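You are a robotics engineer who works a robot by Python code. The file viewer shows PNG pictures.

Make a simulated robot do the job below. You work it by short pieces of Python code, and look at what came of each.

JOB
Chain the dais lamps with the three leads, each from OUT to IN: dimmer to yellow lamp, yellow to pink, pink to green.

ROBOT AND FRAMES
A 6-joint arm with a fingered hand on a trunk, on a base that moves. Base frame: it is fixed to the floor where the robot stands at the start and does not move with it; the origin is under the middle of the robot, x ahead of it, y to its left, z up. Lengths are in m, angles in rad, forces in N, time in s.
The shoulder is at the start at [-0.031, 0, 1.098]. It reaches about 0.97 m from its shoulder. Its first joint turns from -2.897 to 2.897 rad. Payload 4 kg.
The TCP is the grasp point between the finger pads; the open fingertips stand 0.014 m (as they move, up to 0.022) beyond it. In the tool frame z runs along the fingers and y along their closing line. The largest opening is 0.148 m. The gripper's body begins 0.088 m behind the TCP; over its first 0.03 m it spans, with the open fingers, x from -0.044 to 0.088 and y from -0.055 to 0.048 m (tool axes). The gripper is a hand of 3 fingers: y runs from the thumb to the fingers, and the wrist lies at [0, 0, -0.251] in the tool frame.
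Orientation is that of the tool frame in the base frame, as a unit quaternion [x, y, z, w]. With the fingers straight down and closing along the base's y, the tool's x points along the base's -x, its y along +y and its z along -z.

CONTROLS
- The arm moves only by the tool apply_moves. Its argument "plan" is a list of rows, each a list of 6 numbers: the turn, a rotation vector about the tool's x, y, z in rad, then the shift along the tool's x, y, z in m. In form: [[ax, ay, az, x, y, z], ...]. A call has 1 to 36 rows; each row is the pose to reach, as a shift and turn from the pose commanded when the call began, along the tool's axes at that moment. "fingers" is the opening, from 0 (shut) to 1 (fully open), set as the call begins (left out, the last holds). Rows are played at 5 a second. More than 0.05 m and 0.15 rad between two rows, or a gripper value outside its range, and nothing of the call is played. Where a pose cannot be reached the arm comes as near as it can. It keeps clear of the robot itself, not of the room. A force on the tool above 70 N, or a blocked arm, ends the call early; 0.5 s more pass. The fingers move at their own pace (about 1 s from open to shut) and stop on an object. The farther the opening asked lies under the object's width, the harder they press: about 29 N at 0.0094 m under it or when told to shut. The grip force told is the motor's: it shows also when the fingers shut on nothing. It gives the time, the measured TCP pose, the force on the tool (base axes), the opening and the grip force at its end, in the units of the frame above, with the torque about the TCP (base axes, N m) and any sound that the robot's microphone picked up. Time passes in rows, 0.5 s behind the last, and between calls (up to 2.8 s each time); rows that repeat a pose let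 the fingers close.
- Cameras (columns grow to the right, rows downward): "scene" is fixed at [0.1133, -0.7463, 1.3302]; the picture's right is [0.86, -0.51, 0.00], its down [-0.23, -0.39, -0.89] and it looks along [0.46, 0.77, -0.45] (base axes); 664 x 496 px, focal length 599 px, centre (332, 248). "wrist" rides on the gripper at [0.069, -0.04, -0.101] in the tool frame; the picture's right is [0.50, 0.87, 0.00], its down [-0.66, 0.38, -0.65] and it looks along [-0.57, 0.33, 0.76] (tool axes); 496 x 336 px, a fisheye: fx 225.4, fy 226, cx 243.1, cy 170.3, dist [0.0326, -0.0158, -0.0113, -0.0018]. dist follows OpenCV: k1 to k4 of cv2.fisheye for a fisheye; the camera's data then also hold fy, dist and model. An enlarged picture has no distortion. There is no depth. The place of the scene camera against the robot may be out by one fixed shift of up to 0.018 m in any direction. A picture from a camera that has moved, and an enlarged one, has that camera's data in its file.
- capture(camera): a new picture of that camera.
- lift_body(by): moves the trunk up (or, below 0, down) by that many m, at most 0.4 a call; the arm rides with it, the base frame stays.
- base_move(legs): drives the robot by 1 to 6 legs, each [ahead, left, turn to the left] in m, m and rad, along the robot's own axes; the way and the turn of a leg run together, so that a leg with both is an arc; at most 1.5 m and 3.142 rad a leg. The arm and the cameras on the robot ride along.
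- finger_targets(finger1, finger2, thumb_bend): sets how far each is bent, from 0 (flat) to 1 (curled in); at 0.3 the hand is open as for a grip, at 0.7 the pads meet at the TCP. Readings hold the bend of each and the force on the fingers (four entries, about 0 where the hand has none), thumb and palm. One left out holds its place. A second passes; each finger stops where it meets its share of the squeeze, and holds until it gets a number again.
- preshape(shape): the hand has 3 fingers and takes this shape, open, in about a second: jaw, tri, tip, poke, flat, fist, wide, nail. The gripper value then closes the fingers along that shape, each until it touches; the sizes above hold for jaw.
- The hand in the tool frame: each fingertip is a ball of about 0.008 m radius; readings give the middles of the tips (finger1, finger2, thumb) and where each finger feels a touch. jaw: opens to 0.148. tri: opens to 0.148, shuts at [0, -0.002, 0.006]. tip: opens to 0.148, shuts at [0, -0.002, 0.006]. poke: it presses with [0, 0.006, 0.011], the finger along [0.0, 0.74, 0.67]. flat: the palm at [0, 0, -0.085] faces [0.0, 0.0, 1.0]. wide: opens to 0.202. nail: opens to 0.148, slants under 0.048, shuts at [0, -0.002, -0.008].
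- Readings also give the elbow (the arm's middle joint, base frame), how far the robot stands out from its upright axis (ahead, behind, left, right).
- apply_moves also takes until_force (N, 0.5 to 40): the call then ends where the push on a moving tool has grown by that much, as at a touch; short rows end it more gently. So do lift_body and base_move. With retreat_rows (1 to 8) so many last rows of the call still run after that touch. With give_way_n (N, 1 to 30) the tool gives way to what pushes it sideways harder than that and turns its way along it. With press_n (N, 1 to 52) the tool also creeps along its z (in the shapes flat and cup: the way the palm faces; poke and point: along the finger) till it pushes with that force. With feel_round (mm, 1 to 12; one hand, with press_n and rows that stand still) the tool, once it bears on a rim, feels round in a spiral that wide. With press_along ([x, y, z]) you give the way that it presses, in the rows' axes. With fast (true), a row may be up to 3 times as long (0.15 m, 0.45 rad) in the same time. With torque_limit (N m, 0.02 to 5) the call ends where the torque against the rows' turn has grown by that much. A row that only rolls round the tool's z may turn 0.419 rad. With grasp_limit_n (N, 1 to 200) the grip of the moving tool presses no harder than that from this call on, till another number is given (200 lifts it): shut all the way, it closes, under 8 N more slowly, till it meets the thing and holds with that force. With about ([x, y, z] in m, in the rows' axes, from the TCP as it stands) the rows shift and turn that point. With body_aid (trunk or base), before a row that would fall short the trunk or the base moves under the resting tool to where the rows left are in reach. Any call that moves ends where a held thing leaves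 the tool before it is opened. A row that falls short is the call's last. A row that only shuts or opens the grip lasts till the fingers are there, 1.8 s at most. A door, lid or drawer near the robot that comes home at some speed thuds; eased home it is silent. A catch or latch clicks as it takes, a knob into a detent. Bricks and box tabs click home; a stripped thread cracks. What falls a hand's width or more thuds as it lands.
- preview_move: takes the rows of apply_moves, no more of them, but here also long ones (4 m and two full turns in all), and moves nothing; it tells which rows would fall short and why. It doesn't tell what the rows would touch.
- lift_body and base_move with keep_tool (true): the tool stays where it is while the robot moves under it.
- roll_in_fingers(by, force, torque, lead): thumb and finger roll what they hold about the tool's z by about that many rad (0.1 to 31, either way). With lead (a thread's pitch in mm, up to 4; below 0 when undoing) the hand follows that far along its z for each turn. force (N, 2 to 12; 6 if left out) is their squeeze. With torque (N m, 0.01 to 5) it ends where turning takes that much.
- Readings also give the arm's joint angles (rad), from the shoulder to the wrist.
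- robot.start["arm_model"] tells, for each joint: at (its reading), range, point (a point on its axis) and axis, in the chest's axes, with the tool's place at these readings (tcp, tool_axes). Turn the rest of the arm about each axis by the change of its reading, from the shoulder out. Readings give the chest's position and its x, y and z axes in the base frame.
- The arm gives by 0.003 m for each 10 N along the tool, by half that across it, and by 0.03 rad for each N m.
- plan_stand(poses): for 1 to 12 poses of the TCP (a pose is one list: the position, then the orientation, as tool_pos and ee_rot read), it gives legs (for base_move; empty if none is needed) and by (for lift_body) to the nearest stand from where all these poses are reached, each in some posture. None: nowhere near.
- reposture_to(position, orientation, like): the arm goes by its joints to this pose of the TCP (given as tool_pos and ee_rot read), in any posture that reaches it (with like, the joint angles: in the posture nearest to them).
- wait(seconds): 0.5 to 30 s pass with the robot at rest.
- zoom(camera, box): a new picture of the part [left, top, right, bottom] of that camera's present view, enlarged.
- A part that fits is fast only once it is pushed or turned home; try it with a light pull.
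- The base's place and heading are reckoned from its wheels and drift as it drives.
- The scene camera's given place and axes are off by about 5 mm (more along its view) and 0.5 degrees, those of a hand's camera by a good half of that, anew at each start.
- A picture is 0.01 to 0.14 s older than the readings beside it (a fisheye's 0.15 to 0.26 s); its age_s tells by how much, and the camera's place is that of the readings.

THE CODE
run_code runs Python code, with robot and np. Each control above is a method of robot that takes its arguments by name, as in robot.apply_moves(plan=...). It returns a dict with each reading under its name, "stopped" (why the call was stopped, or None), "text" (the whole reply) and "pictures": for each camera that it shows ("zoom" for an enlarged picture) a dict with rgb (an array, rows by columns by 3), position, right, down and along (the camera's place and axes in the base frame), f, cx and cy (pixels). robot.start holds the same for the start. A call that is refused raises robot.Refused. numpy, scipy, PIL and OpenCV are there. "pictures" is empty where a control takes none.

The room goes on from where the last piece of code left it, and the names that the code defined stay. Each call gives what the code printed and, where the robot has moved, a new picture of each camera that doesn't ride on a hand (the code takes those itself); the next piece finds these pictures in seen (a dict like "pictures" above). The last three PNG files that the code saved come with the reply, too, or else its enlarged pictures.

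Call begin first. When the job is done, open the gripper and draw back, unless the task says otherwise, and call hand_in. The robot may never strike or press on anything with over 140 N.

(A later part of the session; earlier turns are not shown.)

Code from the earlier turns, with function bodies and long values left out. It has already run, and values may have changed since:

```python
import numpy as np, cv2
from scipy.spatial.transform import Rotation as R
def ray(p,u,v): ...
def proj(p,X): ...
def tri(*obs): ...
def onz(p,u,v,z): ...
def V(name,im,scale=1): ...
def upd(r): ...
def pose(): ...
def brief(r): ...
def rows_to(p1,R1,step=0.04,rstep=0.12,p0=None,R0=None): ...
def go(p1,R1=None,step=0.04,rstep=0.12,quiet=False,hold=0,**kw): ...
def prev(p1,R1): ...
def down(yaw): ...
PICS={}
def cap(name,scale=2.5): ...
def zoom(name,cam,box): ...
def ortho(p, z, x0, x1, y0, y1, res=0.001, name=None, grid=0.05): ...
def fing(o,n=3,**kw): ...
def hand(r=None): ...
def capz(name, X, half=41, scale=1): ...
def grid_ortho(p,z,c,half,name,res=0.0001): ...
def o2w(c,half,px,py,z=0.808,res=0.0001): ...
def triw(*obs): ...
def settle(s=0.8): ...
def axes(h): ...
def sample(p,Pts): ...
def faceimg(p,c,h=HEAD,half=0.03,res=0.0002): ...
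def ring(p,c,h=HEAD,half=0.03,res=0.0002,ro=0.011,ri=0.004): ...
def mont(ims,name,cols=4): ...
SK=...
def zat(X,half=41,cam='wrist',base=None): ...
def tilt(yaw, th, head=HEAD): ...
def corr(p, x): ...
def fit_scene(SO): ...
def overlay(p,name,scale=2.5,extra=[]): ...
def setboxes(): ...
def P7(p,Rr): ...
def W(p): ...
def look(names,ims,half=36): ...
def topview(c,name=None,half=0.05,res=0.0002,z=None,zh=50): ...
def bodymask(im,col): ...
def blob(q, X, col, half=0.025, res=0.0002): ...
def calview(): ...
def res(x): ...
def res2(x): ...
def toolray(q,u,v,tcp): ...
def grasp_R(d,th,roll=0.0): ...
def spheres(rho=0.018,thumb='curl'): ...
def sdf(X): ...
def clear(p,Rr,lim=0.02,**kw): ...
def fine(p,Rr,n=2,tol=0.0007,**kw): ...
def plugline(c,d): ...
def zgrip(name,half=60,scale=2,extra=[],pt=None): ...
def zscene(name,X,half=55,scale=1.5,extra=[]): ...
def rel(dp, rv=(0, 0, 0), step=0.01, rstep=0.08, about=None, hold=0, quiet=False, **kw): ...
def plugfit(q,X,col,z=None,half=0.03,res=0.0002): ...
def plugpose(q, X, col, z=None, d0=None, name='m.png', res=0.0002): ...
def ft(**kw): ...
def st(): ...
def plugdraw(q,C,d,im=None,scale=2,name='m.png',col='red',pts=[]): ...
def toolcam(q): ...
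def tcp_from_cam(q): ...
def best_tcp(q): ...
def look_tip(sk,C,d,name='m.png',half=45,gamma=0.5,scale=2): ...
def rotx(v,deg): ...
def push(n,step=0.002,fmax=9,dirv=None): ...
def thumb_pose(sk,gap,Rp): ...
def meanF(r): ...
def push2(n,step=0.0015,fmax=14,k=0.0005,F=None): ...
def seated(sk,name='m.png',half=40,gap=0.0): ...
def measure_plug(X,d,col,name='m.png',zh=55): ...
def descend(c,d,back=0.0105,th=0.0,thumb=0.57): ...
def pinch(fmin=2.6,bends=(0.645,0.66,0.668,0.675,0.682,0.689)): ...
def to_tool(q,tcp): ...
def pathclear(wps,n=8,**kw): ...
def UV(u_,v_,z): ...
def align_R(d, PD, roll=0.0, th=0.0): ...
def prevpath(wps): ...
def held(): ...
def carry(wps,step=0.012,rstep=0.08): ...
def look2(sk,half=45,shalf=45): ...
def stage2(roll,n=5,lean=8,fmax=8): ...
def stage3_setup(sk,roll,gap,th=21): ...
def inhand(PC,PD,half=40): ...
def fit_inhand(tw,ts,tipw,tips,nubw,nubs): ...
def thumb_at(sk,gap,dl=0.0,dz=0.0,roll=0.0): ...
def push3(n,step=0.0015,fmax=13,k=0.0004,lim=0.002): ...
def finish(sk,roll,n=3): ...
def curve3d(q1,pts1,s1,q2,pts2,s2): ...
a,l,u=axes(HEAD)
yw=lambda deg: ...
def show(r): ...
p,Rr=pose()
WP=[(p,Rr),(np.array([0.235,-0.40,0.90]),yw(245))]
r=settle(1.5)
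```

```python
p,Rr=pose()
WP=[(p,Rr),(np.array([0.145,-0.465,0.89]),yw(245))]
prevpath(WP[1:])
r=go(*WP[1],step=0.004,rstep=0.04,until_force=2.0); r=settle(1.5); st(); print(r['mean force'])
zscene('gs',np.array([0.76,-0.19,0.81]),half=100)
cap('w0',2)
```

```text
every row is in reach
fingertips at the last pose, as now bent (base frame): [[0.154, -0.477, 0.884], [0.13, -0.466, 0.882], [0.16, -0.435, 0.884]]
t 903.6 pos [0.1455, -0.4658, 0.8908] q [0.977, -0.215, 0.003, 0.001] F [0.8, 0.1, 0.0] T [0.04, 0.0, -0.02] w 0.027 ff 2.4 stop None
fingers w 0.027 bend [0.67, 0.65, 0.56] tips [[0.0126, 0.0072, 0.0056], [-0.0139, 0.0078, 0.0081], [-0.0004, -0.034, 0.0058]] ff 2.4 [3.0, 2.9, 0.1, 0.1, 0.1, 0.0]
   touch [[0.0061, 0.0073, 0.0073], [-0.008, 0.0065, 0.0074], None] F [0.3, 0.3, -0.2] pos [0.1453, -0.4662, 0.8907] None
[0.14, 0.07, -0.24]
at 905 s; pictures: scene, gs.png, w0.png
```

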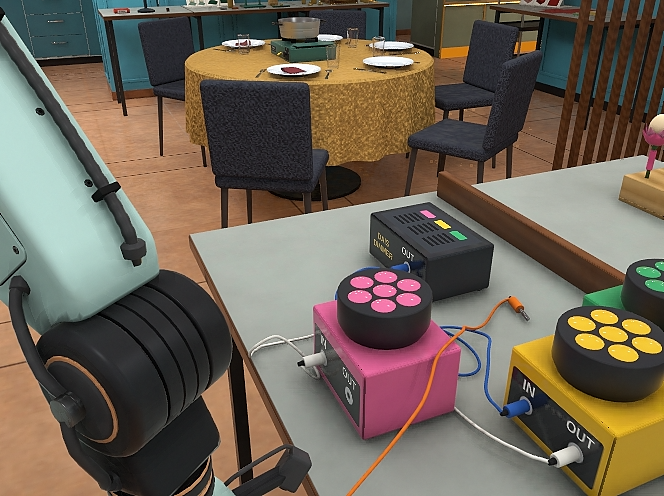

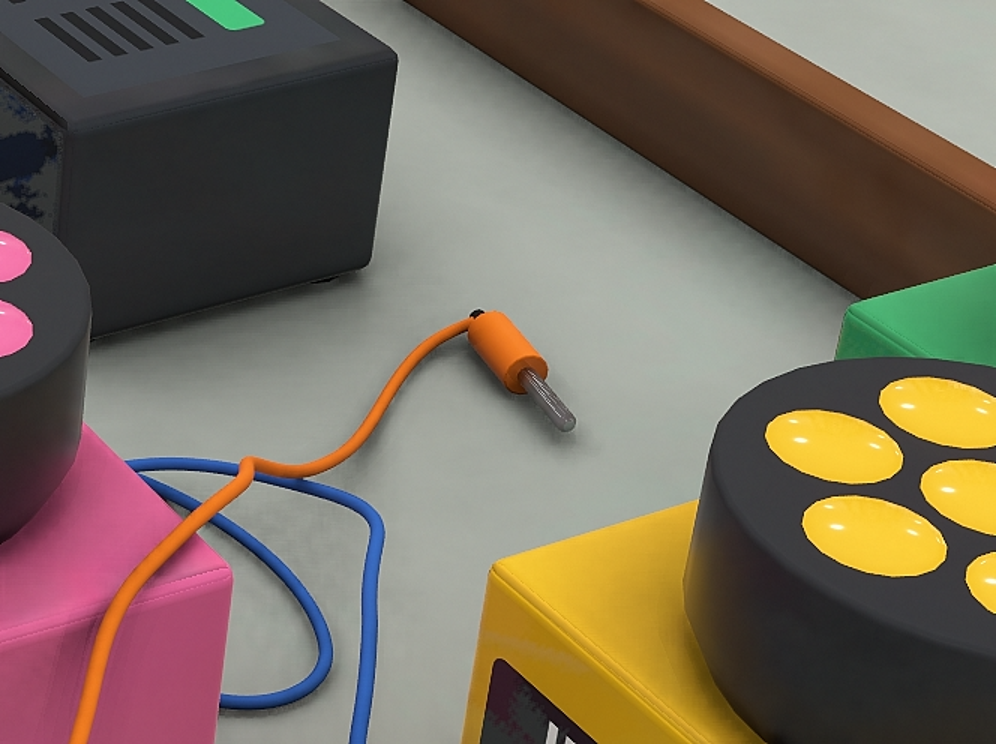

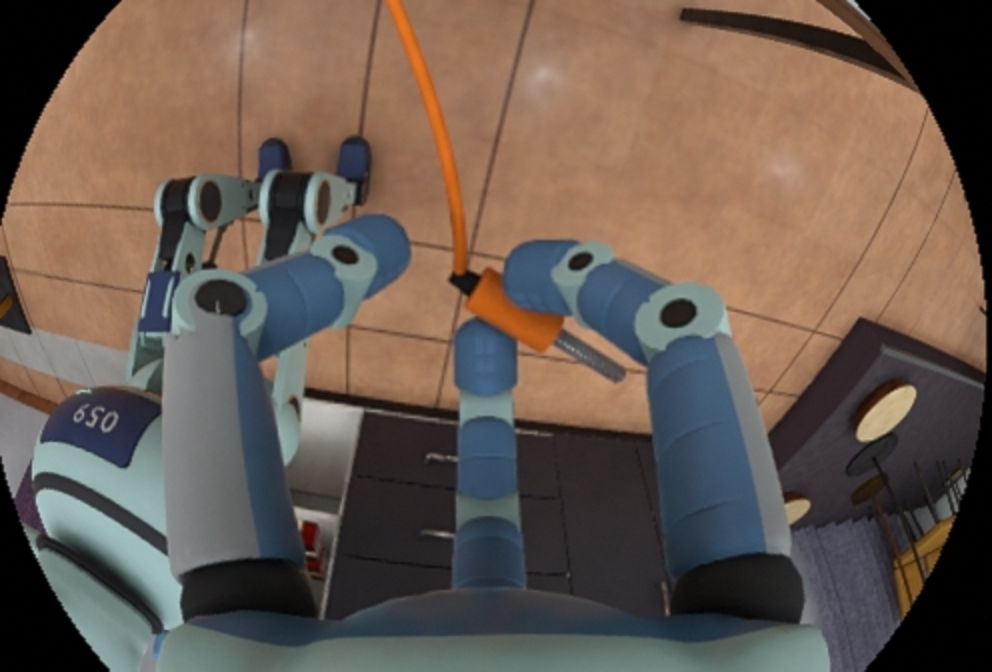

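```python
p,Rr=pose()
WP=[(p,Rr),(np.array([0.19,-0.39,1.02]),yw(262)),(np.array([0.26,-0.31,1.06]),yw(285))]
prevpath(WP[1:])
carry(WP[1:],step=0.006,rstep=0.05); r=settle(1.0); st(); print(r['mean force'])
cap('w0',2)
```

```text
every row is in reach
fingertips at the last pose, as now bent (base frame): [[0.275, -0.314, 1.054], [0.249, -0.321, 1.052], [0.252, -0.277, 1.054]]
[0.191, -0.3901, 1.0202] [2.9, 2.9] [[0.0061, 0.0069, 0.0064], [-0.0079, 0.0063, 0.0075], None] [-0.7, 0.2, -0.4] [0.74, 0.199, 0.0, 1.883, 0.126, 0.949, 0.911]
[0.2597, -0.3089, 1.0587] [2.8, 2.8] [[0.0062, 0.0067, 0.0076], [-0.0077, 0.007, 0.0078], None] [0.4, -0.4, -0.1] [0.506, 0.161, 0.0, 1.782, 0.089, 1.066, 0.761]
fingers w 0.027 bend [0.67, 0.65, 0.56] tips [[0.0126, 0.0072, 0.0056], [-0.0139, 0.0078, 0.0081], [-0.0004, -0.034, 0.0058]] ff 2.5 [2.8, 2.9, 0.1, 0.0, 0.0, 0.0]
   touch [[0.0063, 0.007, 0.0067], [-0.0072, 0.0067, 0.0085], None] F [0.5, -0.1, -0.2] pos [0.2597, -0.3093, 1.0588] None
[0.32, 0.12, -0.26]
at 916 s; pictures: scene, w0.png
```

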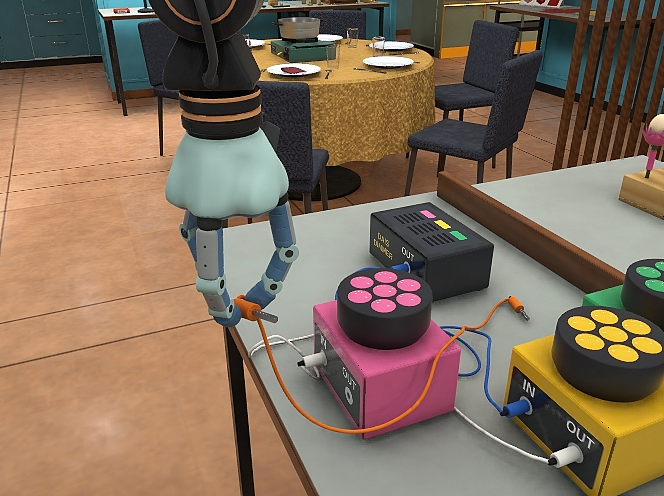

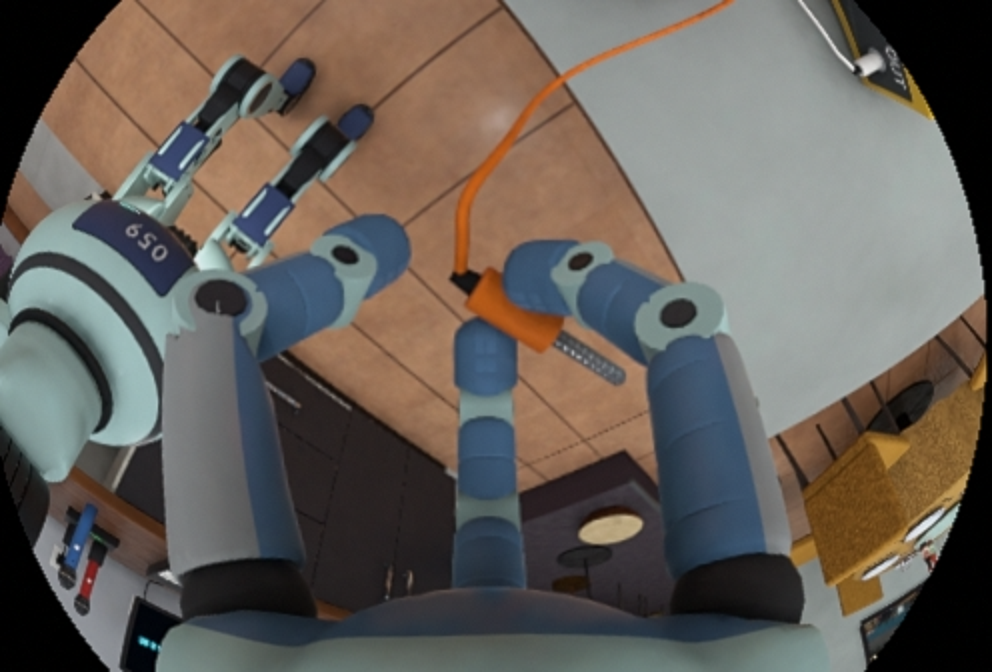

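```python
p,Rr=pose()
WP=[(p,Rr),(np.array([0.27,-0.27,1.05]),yw(353)),(np.array([0.28,-0.245,0.94]),yw(358))]
print(pathclear(WP,thumb=0.034)); prevpath(WP[1:])
carry(WP[1:],step=0.006,rstep=0.06); r=settle(1.0); st(); print(r['mean force'])
cap('w0',2)
```

```text
{}
every row is in reach
fingertips at the last pose, as now bent (base frame): [[0.287, -0.234, 0.935], [0.286, -0.26, 0.933], [0.245, -0.244, 0.935]]
[0.27, -0.2688, 1.0501] [2.8, 3.0] [[0.0064, 0.0068, 0.0084], [-0.008, 0.0064, 0.0077], None] [-0.2, 0.4, -0.7] [0.407, 0.147, 0.0, 1.822, 0.065, 1.031, -0.316]
[0.2787, -0.2459, 0.9405] [2.8, 2.8] [[0.0056, 0.0072, 0.0083], [-0.008, 0.0068, 0.0088], None] [-0.3, 0.5, -0.7] [0.337, 0.305, 0.0, 1.943, 0.077, 0.747, -0.356]
fingers w 0.027 bend [0.67, 0.65, 0.56] tips [[0.0126, 0.0072, 0.0056], [-0.0139, 0.0078, 0.0081], [-0.0004, -0.034, 0.0058]] ff 3.0 [2.9, 3.0, 0.0, 0.0, 0.0, 0.0]
   touch [[0.0062, 0.0076, 0.0081], [-0.0078, 0.0072, 0.0084], None] F [-0.8, -0.5, -0.1] pos [0.2786, -0.2461, 0.9407] None
[0.07, 0.05, -0.14]
at 926 s; pictures: scene, w0.png
```

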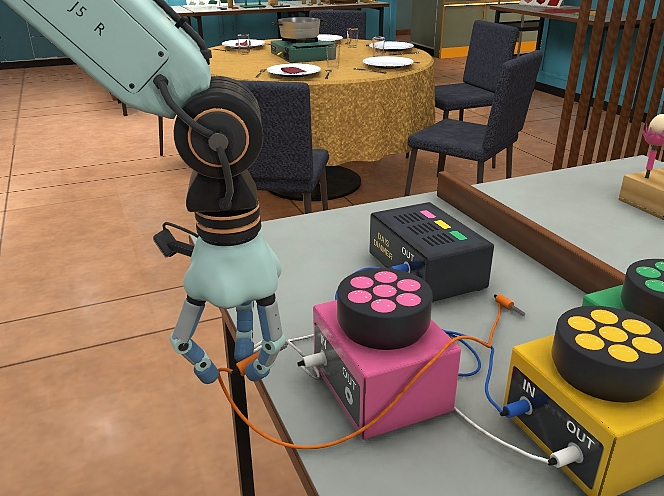

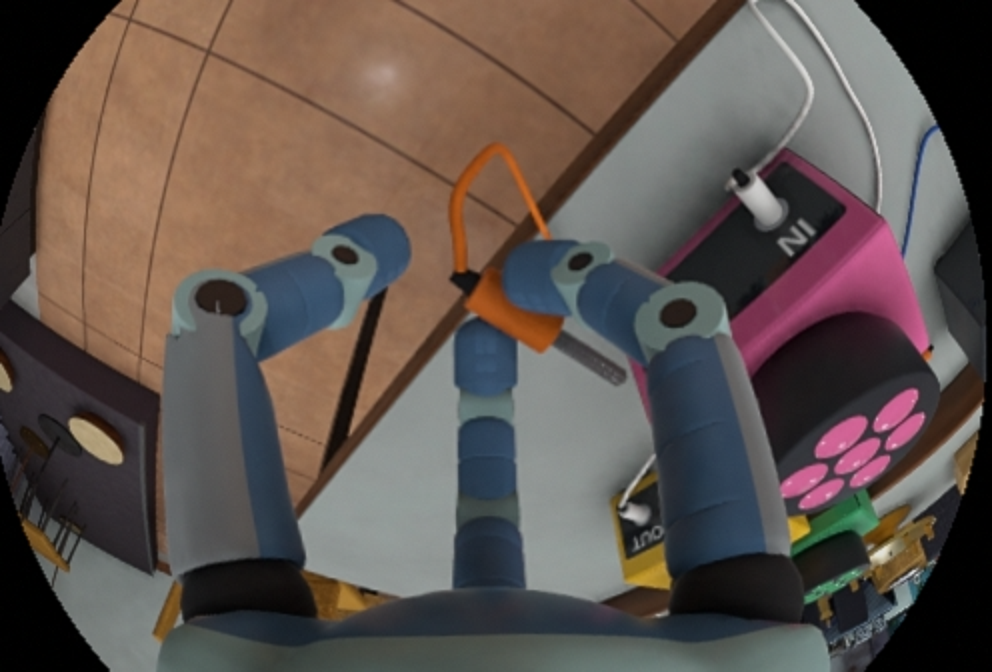

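```python
p,Rr=pose()
WP=[(p,Rr),(np.array([0.285,-0.243,0.865]),yw(358)),(np.array([0.32,-0.247,0.86]),yw(358))]
print(pathclear(WP,thumb=0.034)); prevpath(WP[1:])
carry(WP[1:],step=0.005,rstep=0.06); r=settle(1.0); st(); print(r['mean force'])
PD=np.array([-0.1,1,0]); PD=PD/np.linalg.norm(PD); PC=np.array([-0.001,0.009,0.008])
tw,ts=inhand(PC,PD,half=50)
```

```text
{}
every row is in reach
fingertips at the last pose, as now bent (base frame): [[0.329, -0.235, 0.854], [0.328, -0.261, 0.852], [0.287, -0.246, 0.854]]
[0.2852, -0.2441, 0.8641] [2.9, 2.9] [[0.0062, 0.0068, 0.0082], [-0.0086, 0.0068, 0.0085], None] [0.0, 0.2, -1.0] [0.321, 0.461, 0.0, 1.953, 0.091, 0.581, -0.358]
[0.3209, -0.2469, 0.8607] [2.9, 2.9] [[0.0062, 0.0069, 0.0079], [-0.0078, 0.0068, 0.0076], None] [-0.4, 0.8, -0.2] [0.302, 0.531, 0.0, 1.826, 0.079, 0.639, -0.328]
fingers w 0.027 bend [0.67, 0.65, 0.56] tips [[0.0126, 0.0072, 0.0056], [-0.0139, 0.0078, 0.0081], [-0.0004, -0.034, 0.0058]] ff 2.9 [2.9, 3.0, 0.0, 0.1, 0.0, 0.0]
   touch [[0.0057, 0.007, 0.0077], [-0.0079, 0.0071, 0.008], None] F [0.1, -0.4, -0.2] pos [0.3208, -0.247, 0.8609] None
[-0.04, 0.16, -0.43]
at 933 s; pictures: scene, g2.png, gs.png
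```

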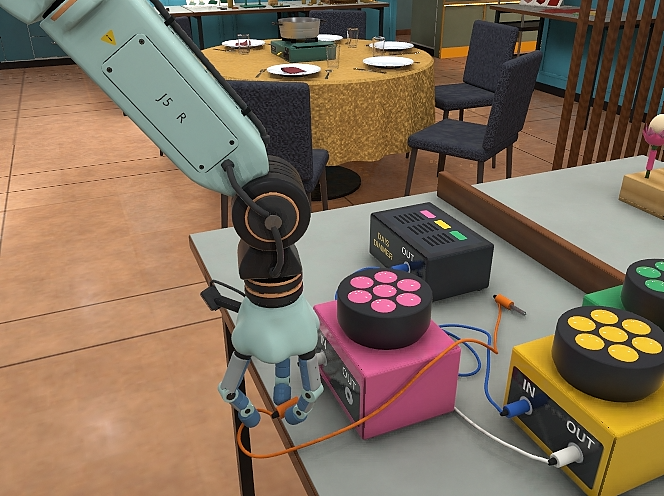

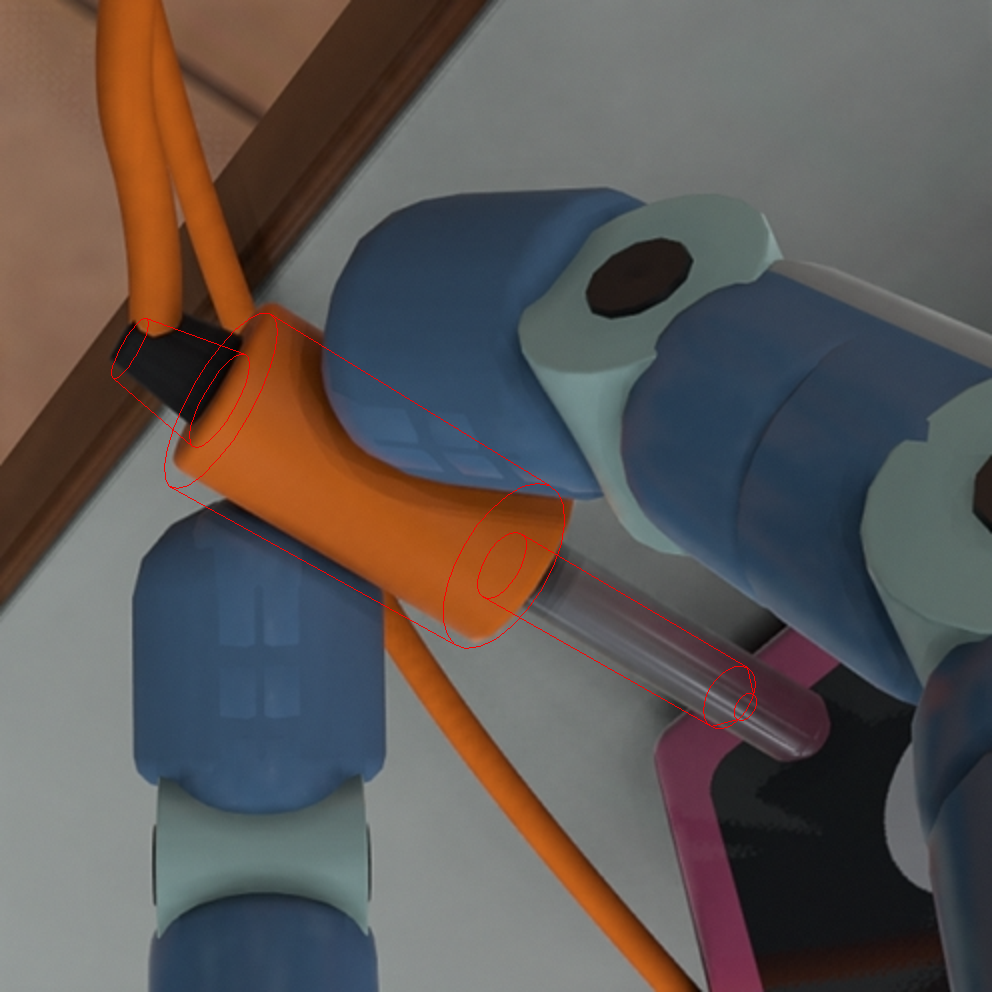

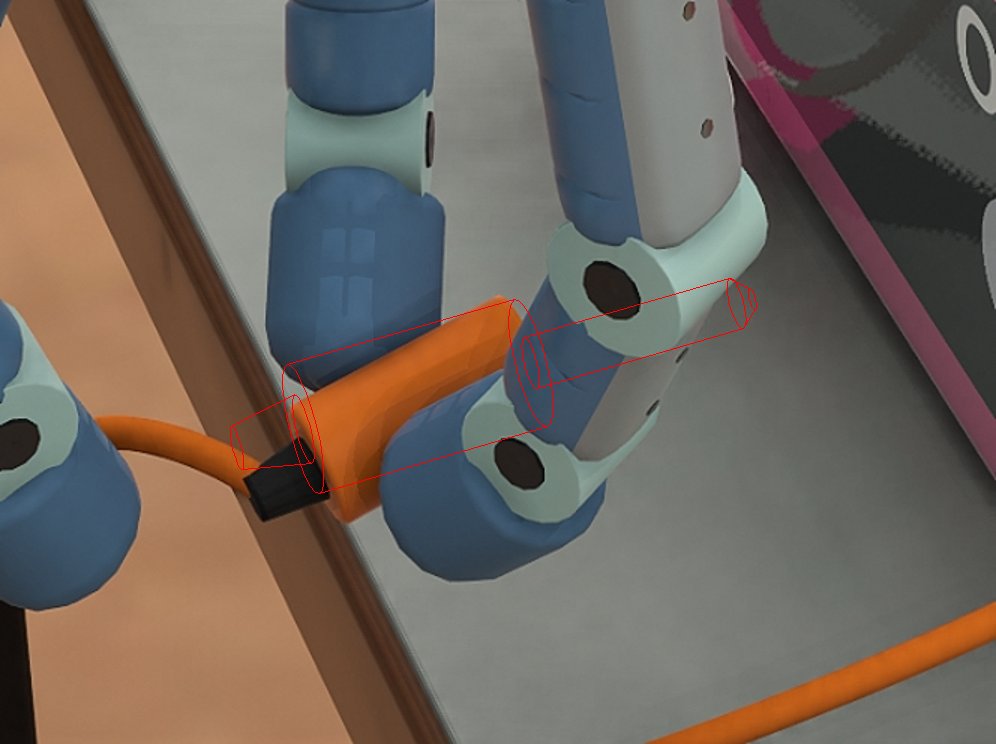

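```python
from scipy.optimize import least_squares
def rayd(q,x,y,s):
    X=onz(q,x/s,y/s,q['position'][2]+np.sign(q['along'][2])*0.1); v=X-q['position']; return v/np.linalg.norm(v)
def fitplug(pts,edges,C0,D0,prior=0.2):
    # pts: (cam,scale,x,y,s along the axis); edges: (cam,scale,x,y,radius) points on the outline of a cylinder round the axis
    def f(x):
        C=x[:3]; D=np.array([x[3],1,x[4]]); D/=np.linalg.norm(D); out=[]
        for q,s,px,py,t,w in pts:
            X=C+D*t; e=(proj(q,X)+.5)*s-.5-np.array([px,py]); out+=list(w*e/s/q['f']*((X-q['position'])@q['along']))
        for q,s,px,py,r_,w in edges:
            v=np.array(q['right'])*((px+.5)/s-.5-q['cx'])/q['f']+np.array(q['down'])*((py+.5)/s-.5-q['cy'])/q['f']+np.array(q['along'])
            n=np.cross(v,D); n/=np.linalg.norm(n); out.append(w*(abs((C-q['position'])@n)-r_))
        out.append(prior*(C[2]-C0[2])); out.append(prior*(C[0]-C0[0]))
        return np.array(out)*1000
    r=least_squares(f,np.r_[C0,D0[0]/D0[1],D0[2]/D0[1]]); D=np.array([r.x[3],1,r.x[4]]); D/=np.linalg.norm(D)
    print('C',r.x[:3],'D',D,'res',r.fun.round(1)); return r.x[:3],D
PC,PD=fitplug([(tw,2,816,737,0.0425,1),(tw,2,124,340,-0.022,1),(ts,1.5,255,500,-0.022,0.5)],
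  [(tw,2,180,470,0.0075,1),(tw,2,465,637,0.0075,1),(tw,2,275,304,0.0075,1),(tw,2,540,603,0.003,1),(tw,2,770,752,0.003,1),(tw,2,570,548,0.003,1),(tw,2,805,688,0.003,1),(ts,1.5,300,399,0.0075,.5),(ts,1.5,495,297,0.0075,.5),(ts,1.5,350,521,0.0075,.5)],np.array([-0.001,0.009,0.008]),np.array([-0.05,1,-0.2]),prior=0.5)
plugdraw(tw,PC,PD,name='g2.png'); plugdraw(ts,PC,PD,scale=1.5,name='gs.png')
```

```text
C [-0.0007  0.0096  0.0093] D [ 0.0311  0.9747 -0.2214] res [-0.1 -0.3  0.6 -0.4  0.1 -0.  -0.3 -0.1  0.2 -0.9  0.2 -0.  -0.2 -0.1 -0.7 -0.   0.7  0.1]
at 933 s; pictures: g2.png, gs.png
```

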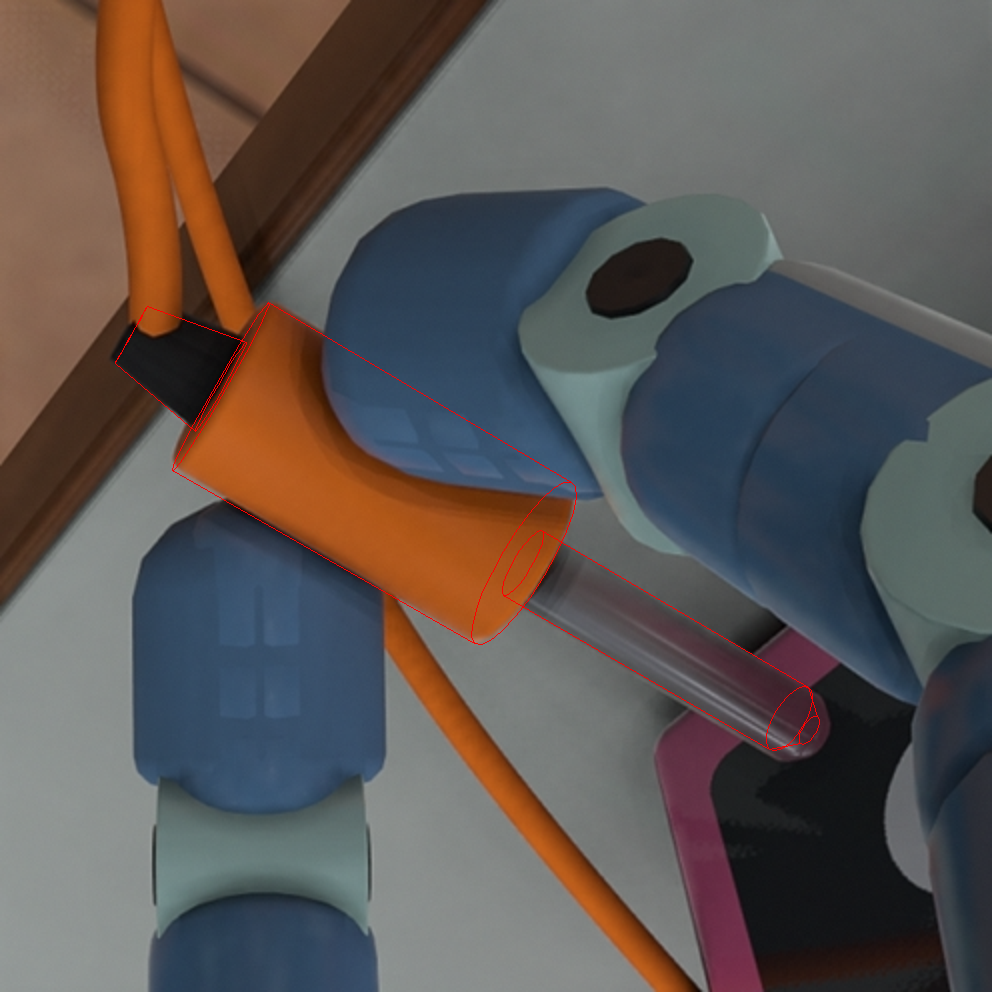

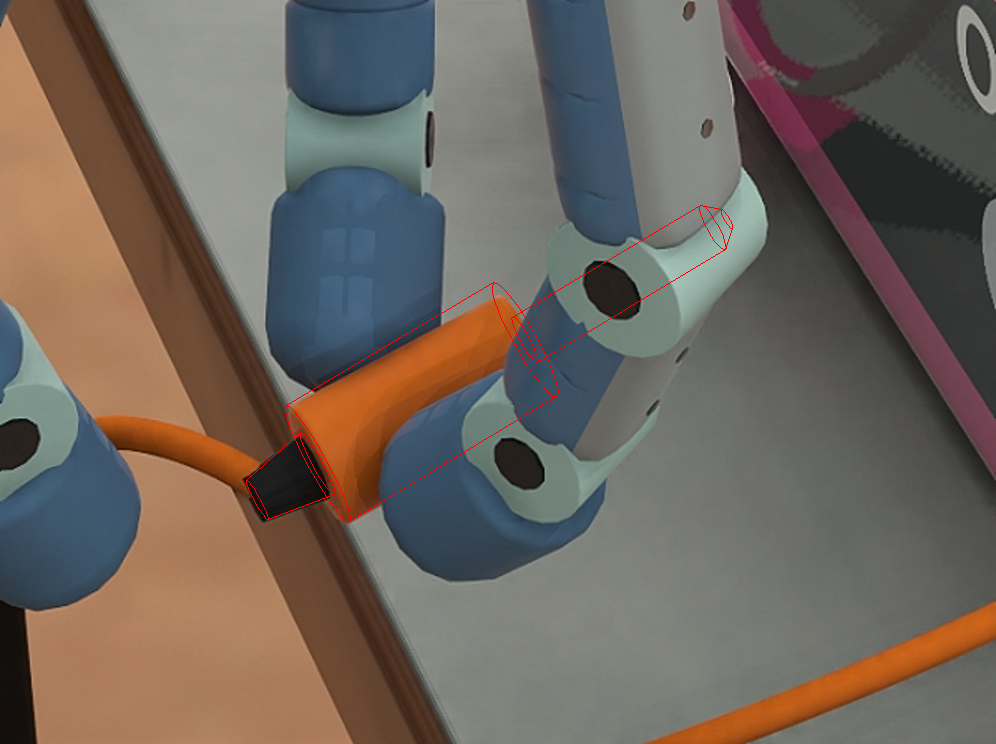

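```python
sk='pOUT'; roll=0.0
PD=np.array([0.018,0.98,-0.198]); PD/=np.linalg.norm(PD); PC=np.array([-0.0009,0.0096,0.0089])
Ri=R.from_rotvec(u*-0.018)*grasp_R(a,np.radians(-3),0)
print(Ri.apply(PD)@np.array([a,l,u]).T)
p_pre=SK[sk]-a*0.012-Ri.apply(PC+PD*0.0435)
WP=[pose(),(p_pre,Ri)]
print(p_pre,pathclear(WP,thumb=0.034,rho=0.015), clear(p_pre+a*0.016,Ri,thumb=0.034,rho=0.015)); prevpath(WP[1:])
carry(WP[1:],step=0.004,rstep=0.03); settle(); st()
look2(sk)
```

```text
[0.9892 0.0002 0.1464]
[ 0.342  -0.2503  0.846 ] {'pin-p': 0.01, 'palm-p': 0.0185} {'palm-p': 0.003, 'f1-p': 0.0103, 'f2-p': 0.0118}
every row is in reach
fingertips at the last pose, as now bent (base frame): [[0.351, -0.238, 0.84], [0.347, -0.264, 0.838], [0.308, -0.244, 0.842]]
[0.3422, -0.2491, 0.8465] [2.9, 2.9] [[0.0063, 0.0072, 0.0082], [-0.0079, 0.0062, 0.008], None] [-0.2, 0.1, 0.5] [0.293, 0.618, 0.0, 1.693, 0.061, 0.731, -0.192]
fingers w 0.027 bend [0.67, 0.65, 0.56] tips [[0.0126, 0.0072, 0.0056], [-0.0139, 0.0078, 0.0081], [-0.0004, -0.034, 0.0058]] ff 3.1 [3.0, 2.9, 0.0, 0.1, 0.0, 0.0]
   touch [[0.0057, 0.0072, 0.0076], [-0.0078, 0.0066, 0.0073], None] F [-0.2, 0.0, 0.2] pos [0.3421, -0.2489, 0.8467] None
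tip->socket a,l,u (mm) [13.3 -1.  -0.4] socket in tool [-0.0009  0.0641  0.0004]
at 935 s; pictures: scene, m.png, gs.png
```

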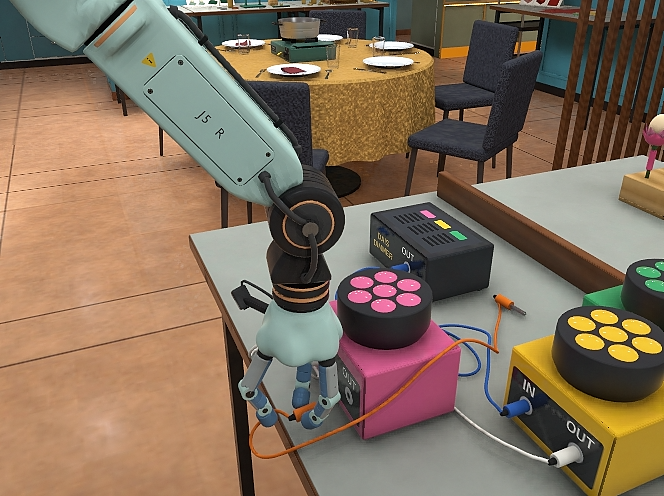

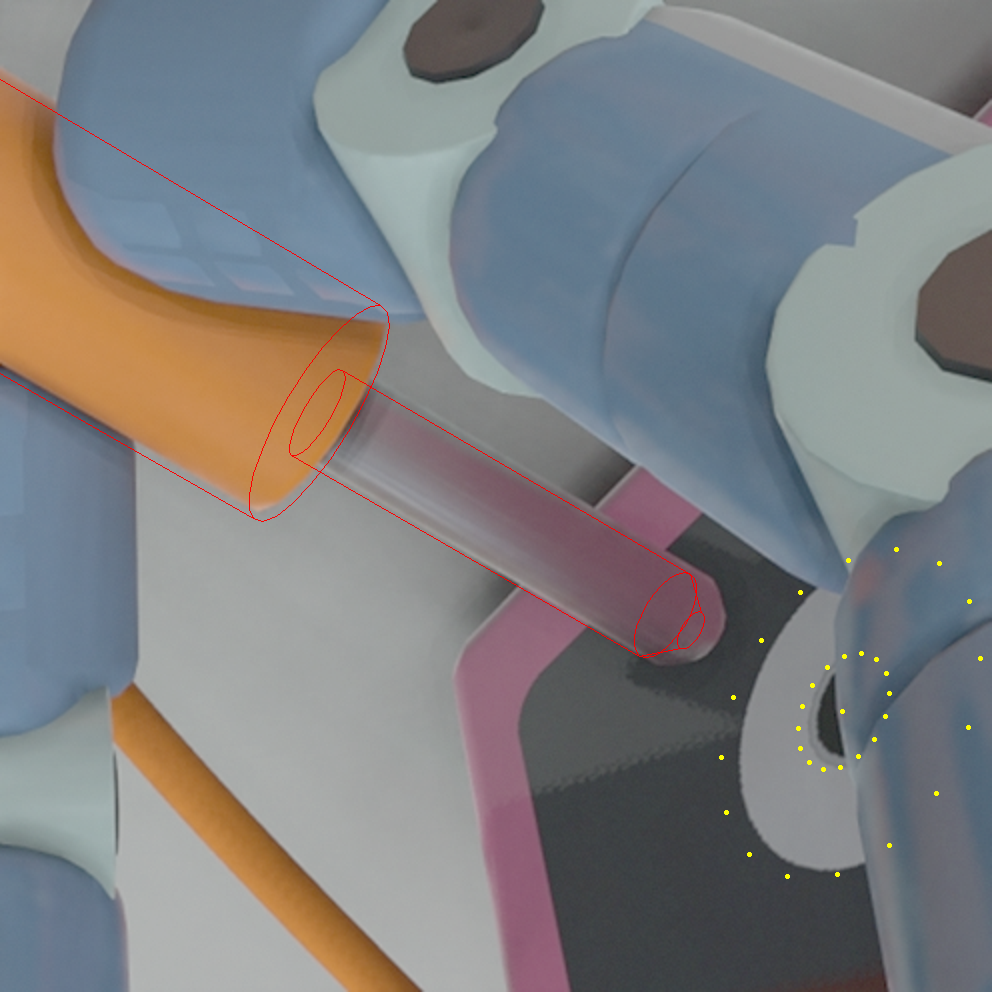

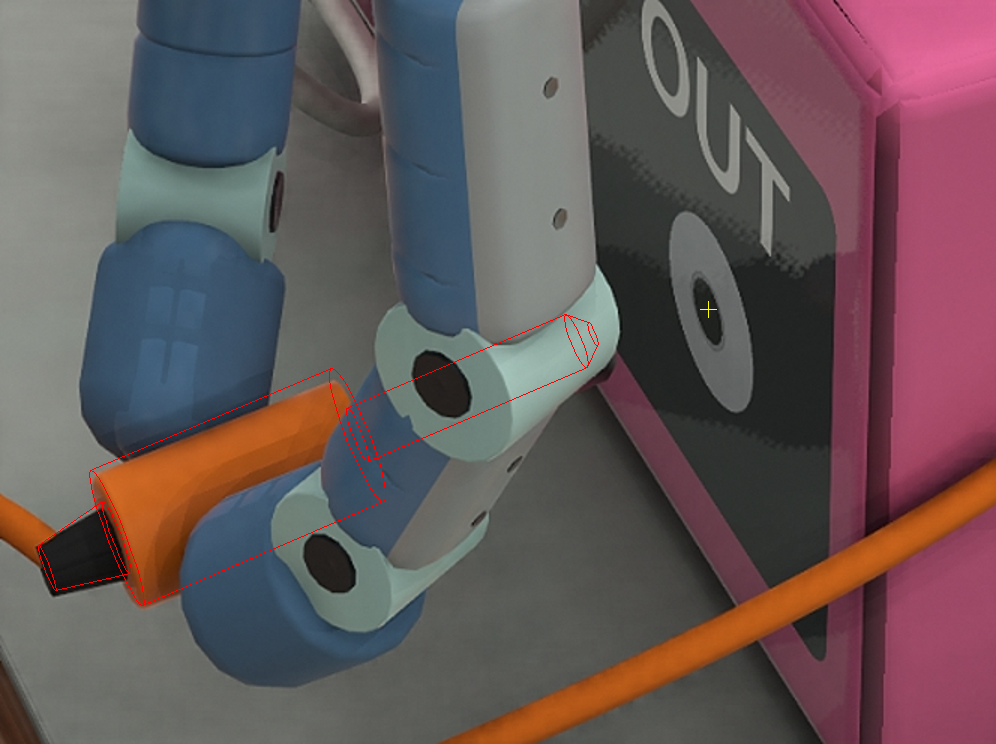

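```python
PD=np.array([0.002,0.986,-0.169]); PD/=np.linalg.norm(PD); PC=np.array([-0.0009,0.0098,0.0091])
q=PICS['tip']; pb,Rb=best_tcp(q); e=SK[sk]-(pb+Rb.apply(PC+PD*0.0435)); print(np.round([e@a,e@l,e[2]],4))
rel(e-a*0.003+l*0.0005,step=0.002,hold=1); settle(); st()
look2(sk,shalf=35)
```

```text
[ 0.0115 -0.0003  0.0008]
t 936.4 pos [0.3515, -0.2502, 0.8475] q [0.757, 0.654, -0.014, -0.019] F [0.1, 0.8, 0.4] T [0.0, 0.02, 0.07] w 0.027 ff 2.8 stop None
fingers w 0.027 bend [0.67, 0.65, 0.56] tips [[0.0126, 0.0072, 0.0056], [-0.0139, 0.0078, 0.0081], [-0.0004, -0.034, 0.0058]] ff 3.2 [2.9, 3.0, 0.1, 0.1, 0.0, 0.0]
   touch [[0.0057, 0.0067, 0.007], [-0.0081, 0.0069, 0.0074], None] F [-0.5, -0.2, -0.5] pos [0.3514, -0.2502, 0.8476] None
tip->socket a,l,u (mm) [ 3.6 -0.5  0. ] socket in tool [-0.0012  0.0548  0.0018]
at 937 s; pictures: scene, m.png, gs.png
```

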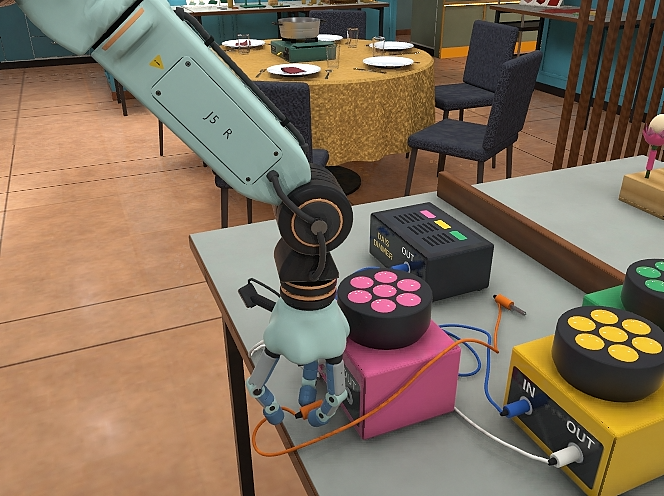

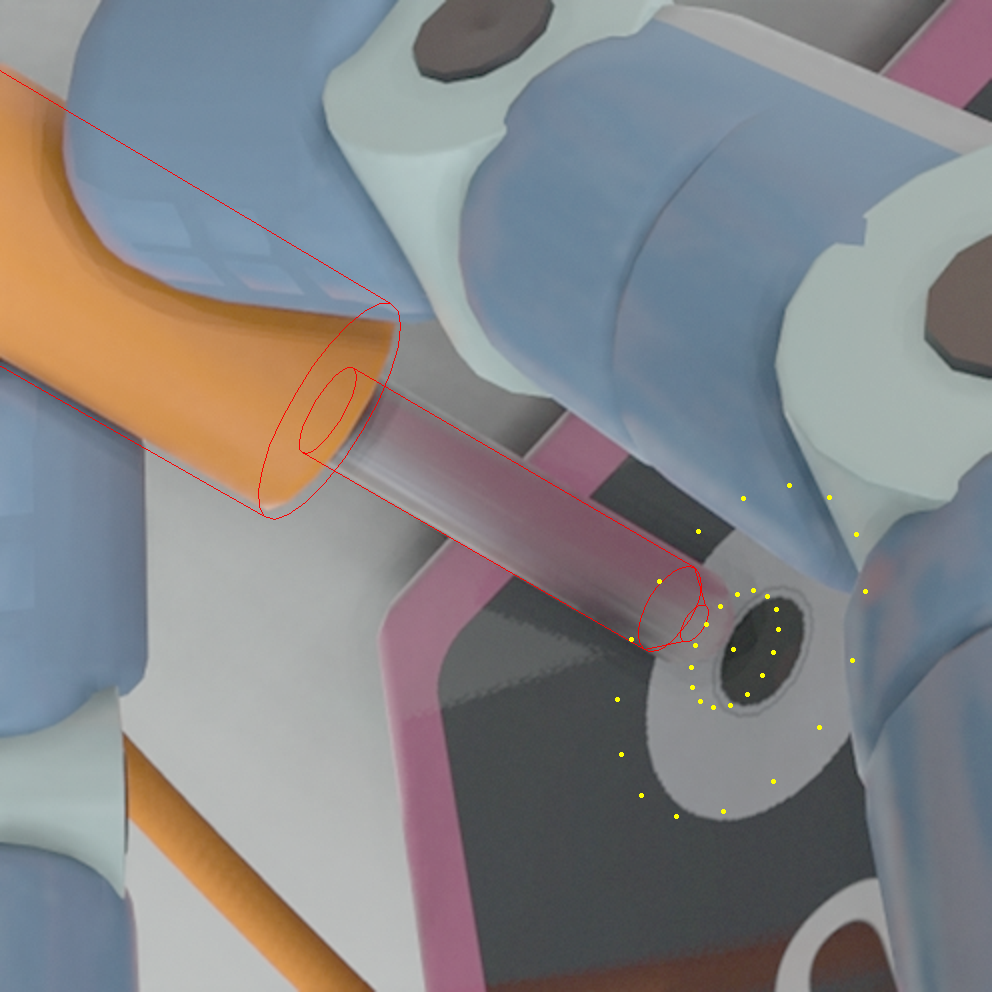

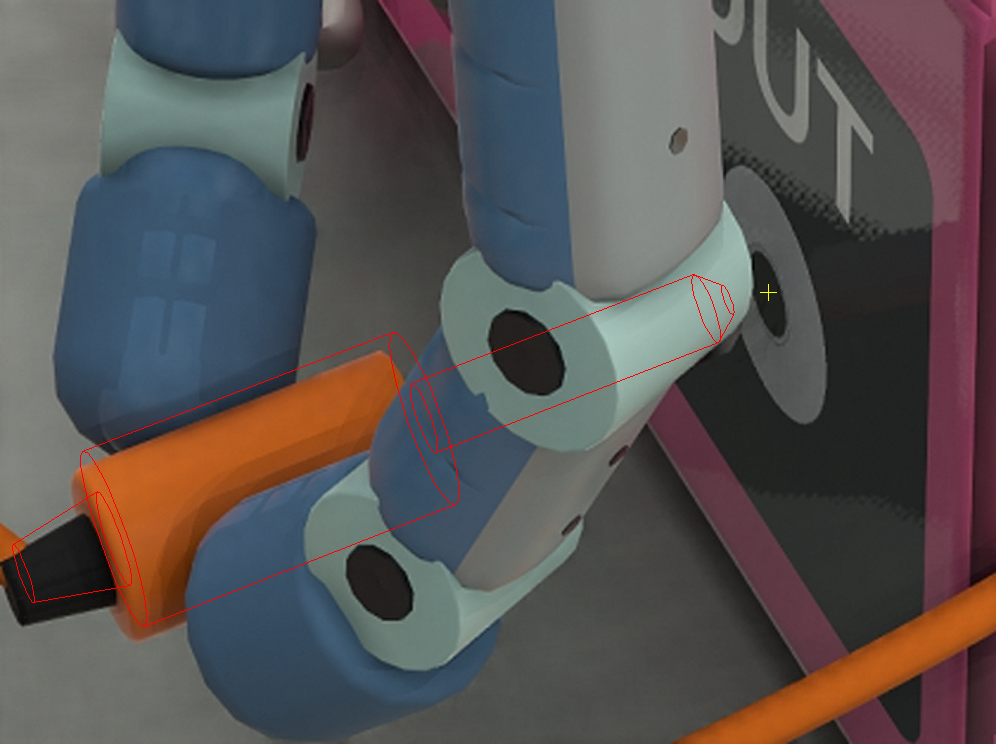

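```python
rel(u*0.0006+l*0.0004,hold=1,quiet=True)
r=rel(a*0.009+u*0.0003,step=0.001,until_force=1.5); r=settle(); st(); print(meanF(r))
look2(sk,shalf=35)
```

```text
t 940.2 pos [0.3607, -0.2489, 0.8471] q [0.757, 0.654, -0.014, -0.019] F [-0.7, 0.4, -0.3] T [0.03, 0.01, 0.02] w 0.027 ff 2.5 stop None
fingers w 0.027 bend [0.67, 0.65, 0.56] tips [[0.0126, 0.0072, 0.0056], [-0.0139, 0.0078, 0.0081], [-0.0004, -0.034, 0.0058]] ff 2.5 [2.8, 2.9, 0.1, 0.0, 0.1, 0.1]
   touch [[0.007, 0.0076, 0.008], [-0.0082, 0.0068, 0.0083], None] F [-0.5, -0.4, 0.0] pos [0.3604, -0.2491, 0.847] None
[ 0.0528  0.1379 -0.02  ]
tip->socket a,l,u (mm) [-5.4 -2.2  0. ] socket in tool [-0.0031  0.0459  0.0022]
at 941 s; pictures: scene, m.png, gs.png
```

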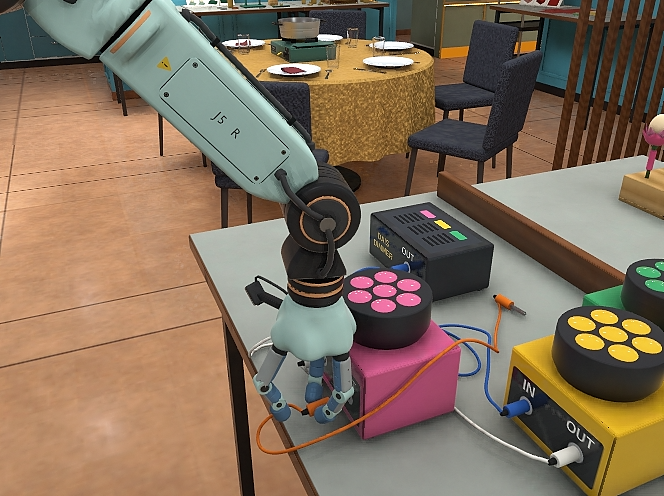

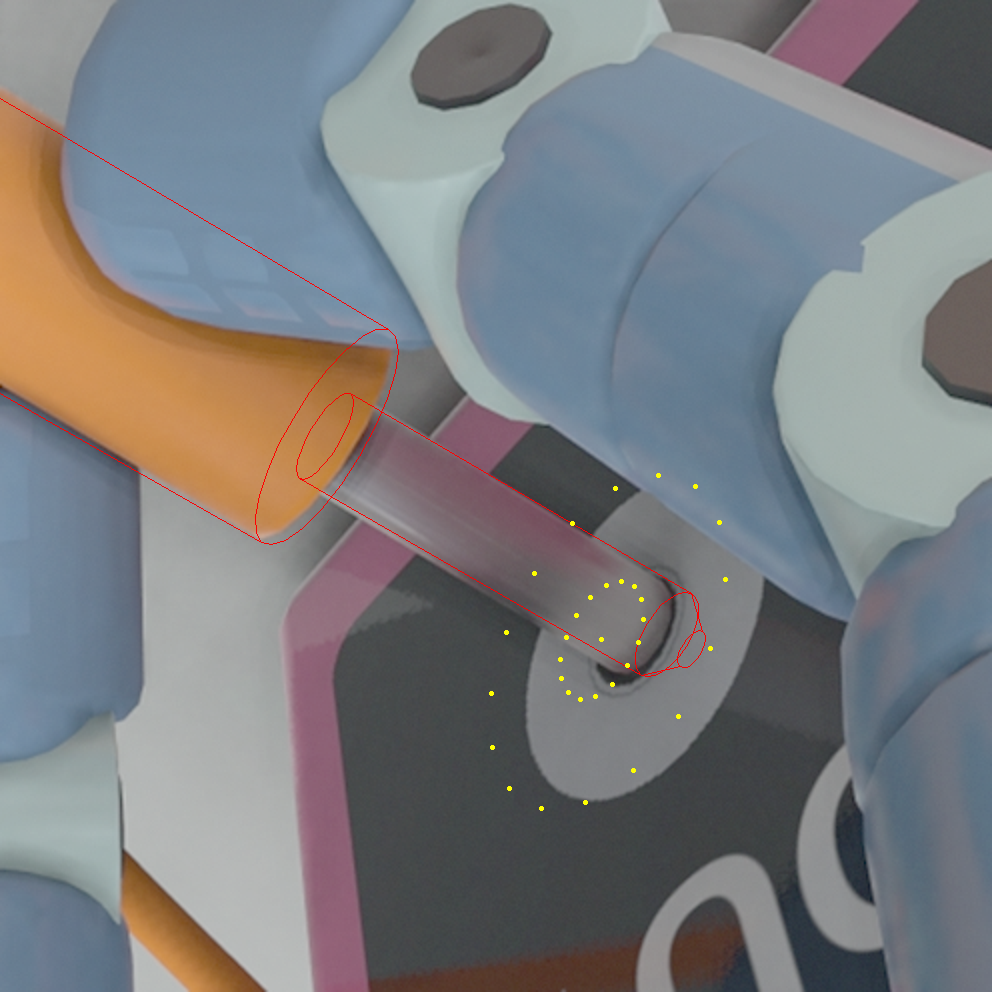

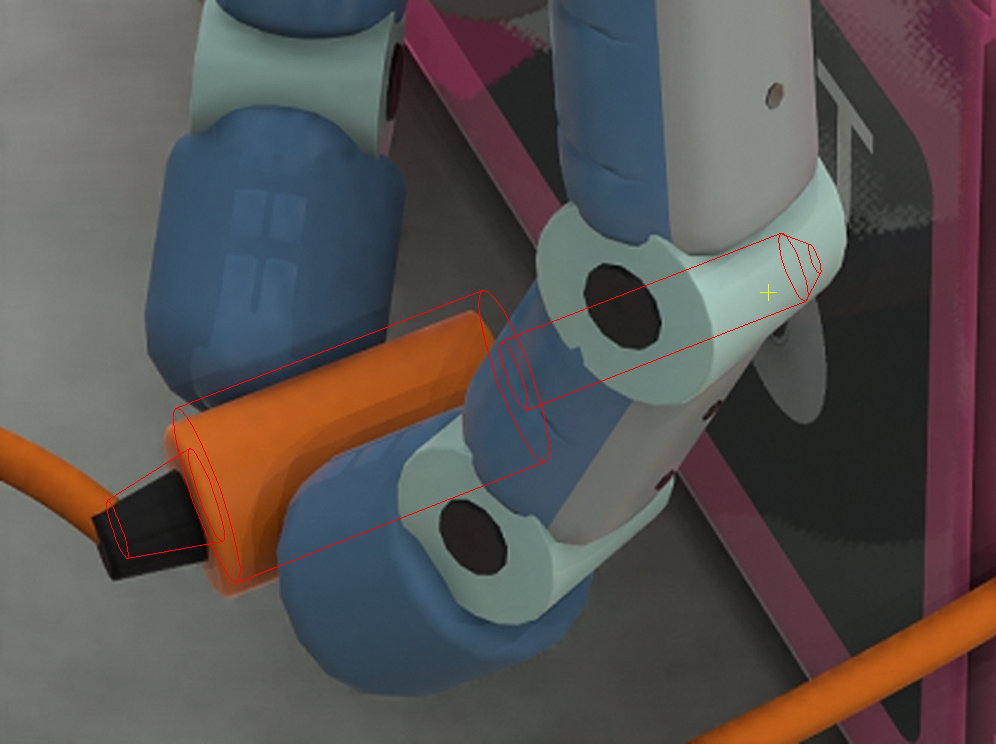

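```python
r=rel(a*0.002+u*0.005-l*0.0004,rv=-l*np.radians(5),step=0.0007,rstep=0.012,about=[-0.001,0.007,0.008],until_force=2.5); r=settle(); st(); print(meanF(r))
r=rel(a*0.004,step=0.001,until_force=2.0); r=settle(); st(); print(meanF(r))
PD=np.array([0.0,1,0.035]); PD/=np.linalg.norm(PD); PC=np.array([-0.0009,0.0096,0.0085])
look2(sk,shalf=45)
```

```text
t 943.1 pos [0.3609, -0.2519, 0.8528] q [0.757, 0.654, 0.015, 0.012] F [-0.8, -0.4, 0.5] T [0.0, 0.0, 0.03] w 0.0281 ff 2.7 stop None
fingers w 0.0276 bend [0.66, 0.65, 0.56] tips [[0.0116, 0.0071, 0.0071], [-0.0141, 0.0067, 0.0077], [-0.0004, -0.034, 0.0058]] ff 2.8 [2.6, 2.6, 0.0, 0.0, 0.0, 0.0]
   touch [[0.0065, 0.0071, 0.0081], [-0.0077, 0.0068, 0.0087], None] F [0.1, 0.3, 0.1] pos [0.3609, -0.2519, 0.8528] None
[ 0.183   0.1445 -0.09  ]
t 945.4 pos [0.3642, -0.2516, 0.8527] q [0.757, 0.654, 0.015, 0.012] F [-0.3, -0.3, 0.4] T [0.0, 0.02, 0.04] w 0.0265 ff 2.8 stop stopped in row 4: the force on the tool changed by as much as was asked; the commanded pose now lies on the row's line, as far along as the tool got
fingers w 0.027 bend [0.67, 0.65, 0.56] tips [[0.0106, 0.0069, 0.0058], [-0.0141, 0.0056, 0.008], [-0.0004, -0.034, 0.0058]] ff 2.5 [2.8, 2.7, 0.0, 0.0, 0.0, 0.0]
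   touch [[0.0059, 0.0073, 0.0089], [-0.0082, 0.0057, 0.009], None] F [-0.4, -0.3, 1.3] pos [0.3641, -0.2516, 0.8527] None
[-1.0359  0.0582  0.54  ]
tip->socket a,l,u (mm) [-10.6  -0.2  -1.8] socket in tool [-0.0013  0.0409  0.0113]
at 946 s; pictures: scene, m.png, gs.png
```

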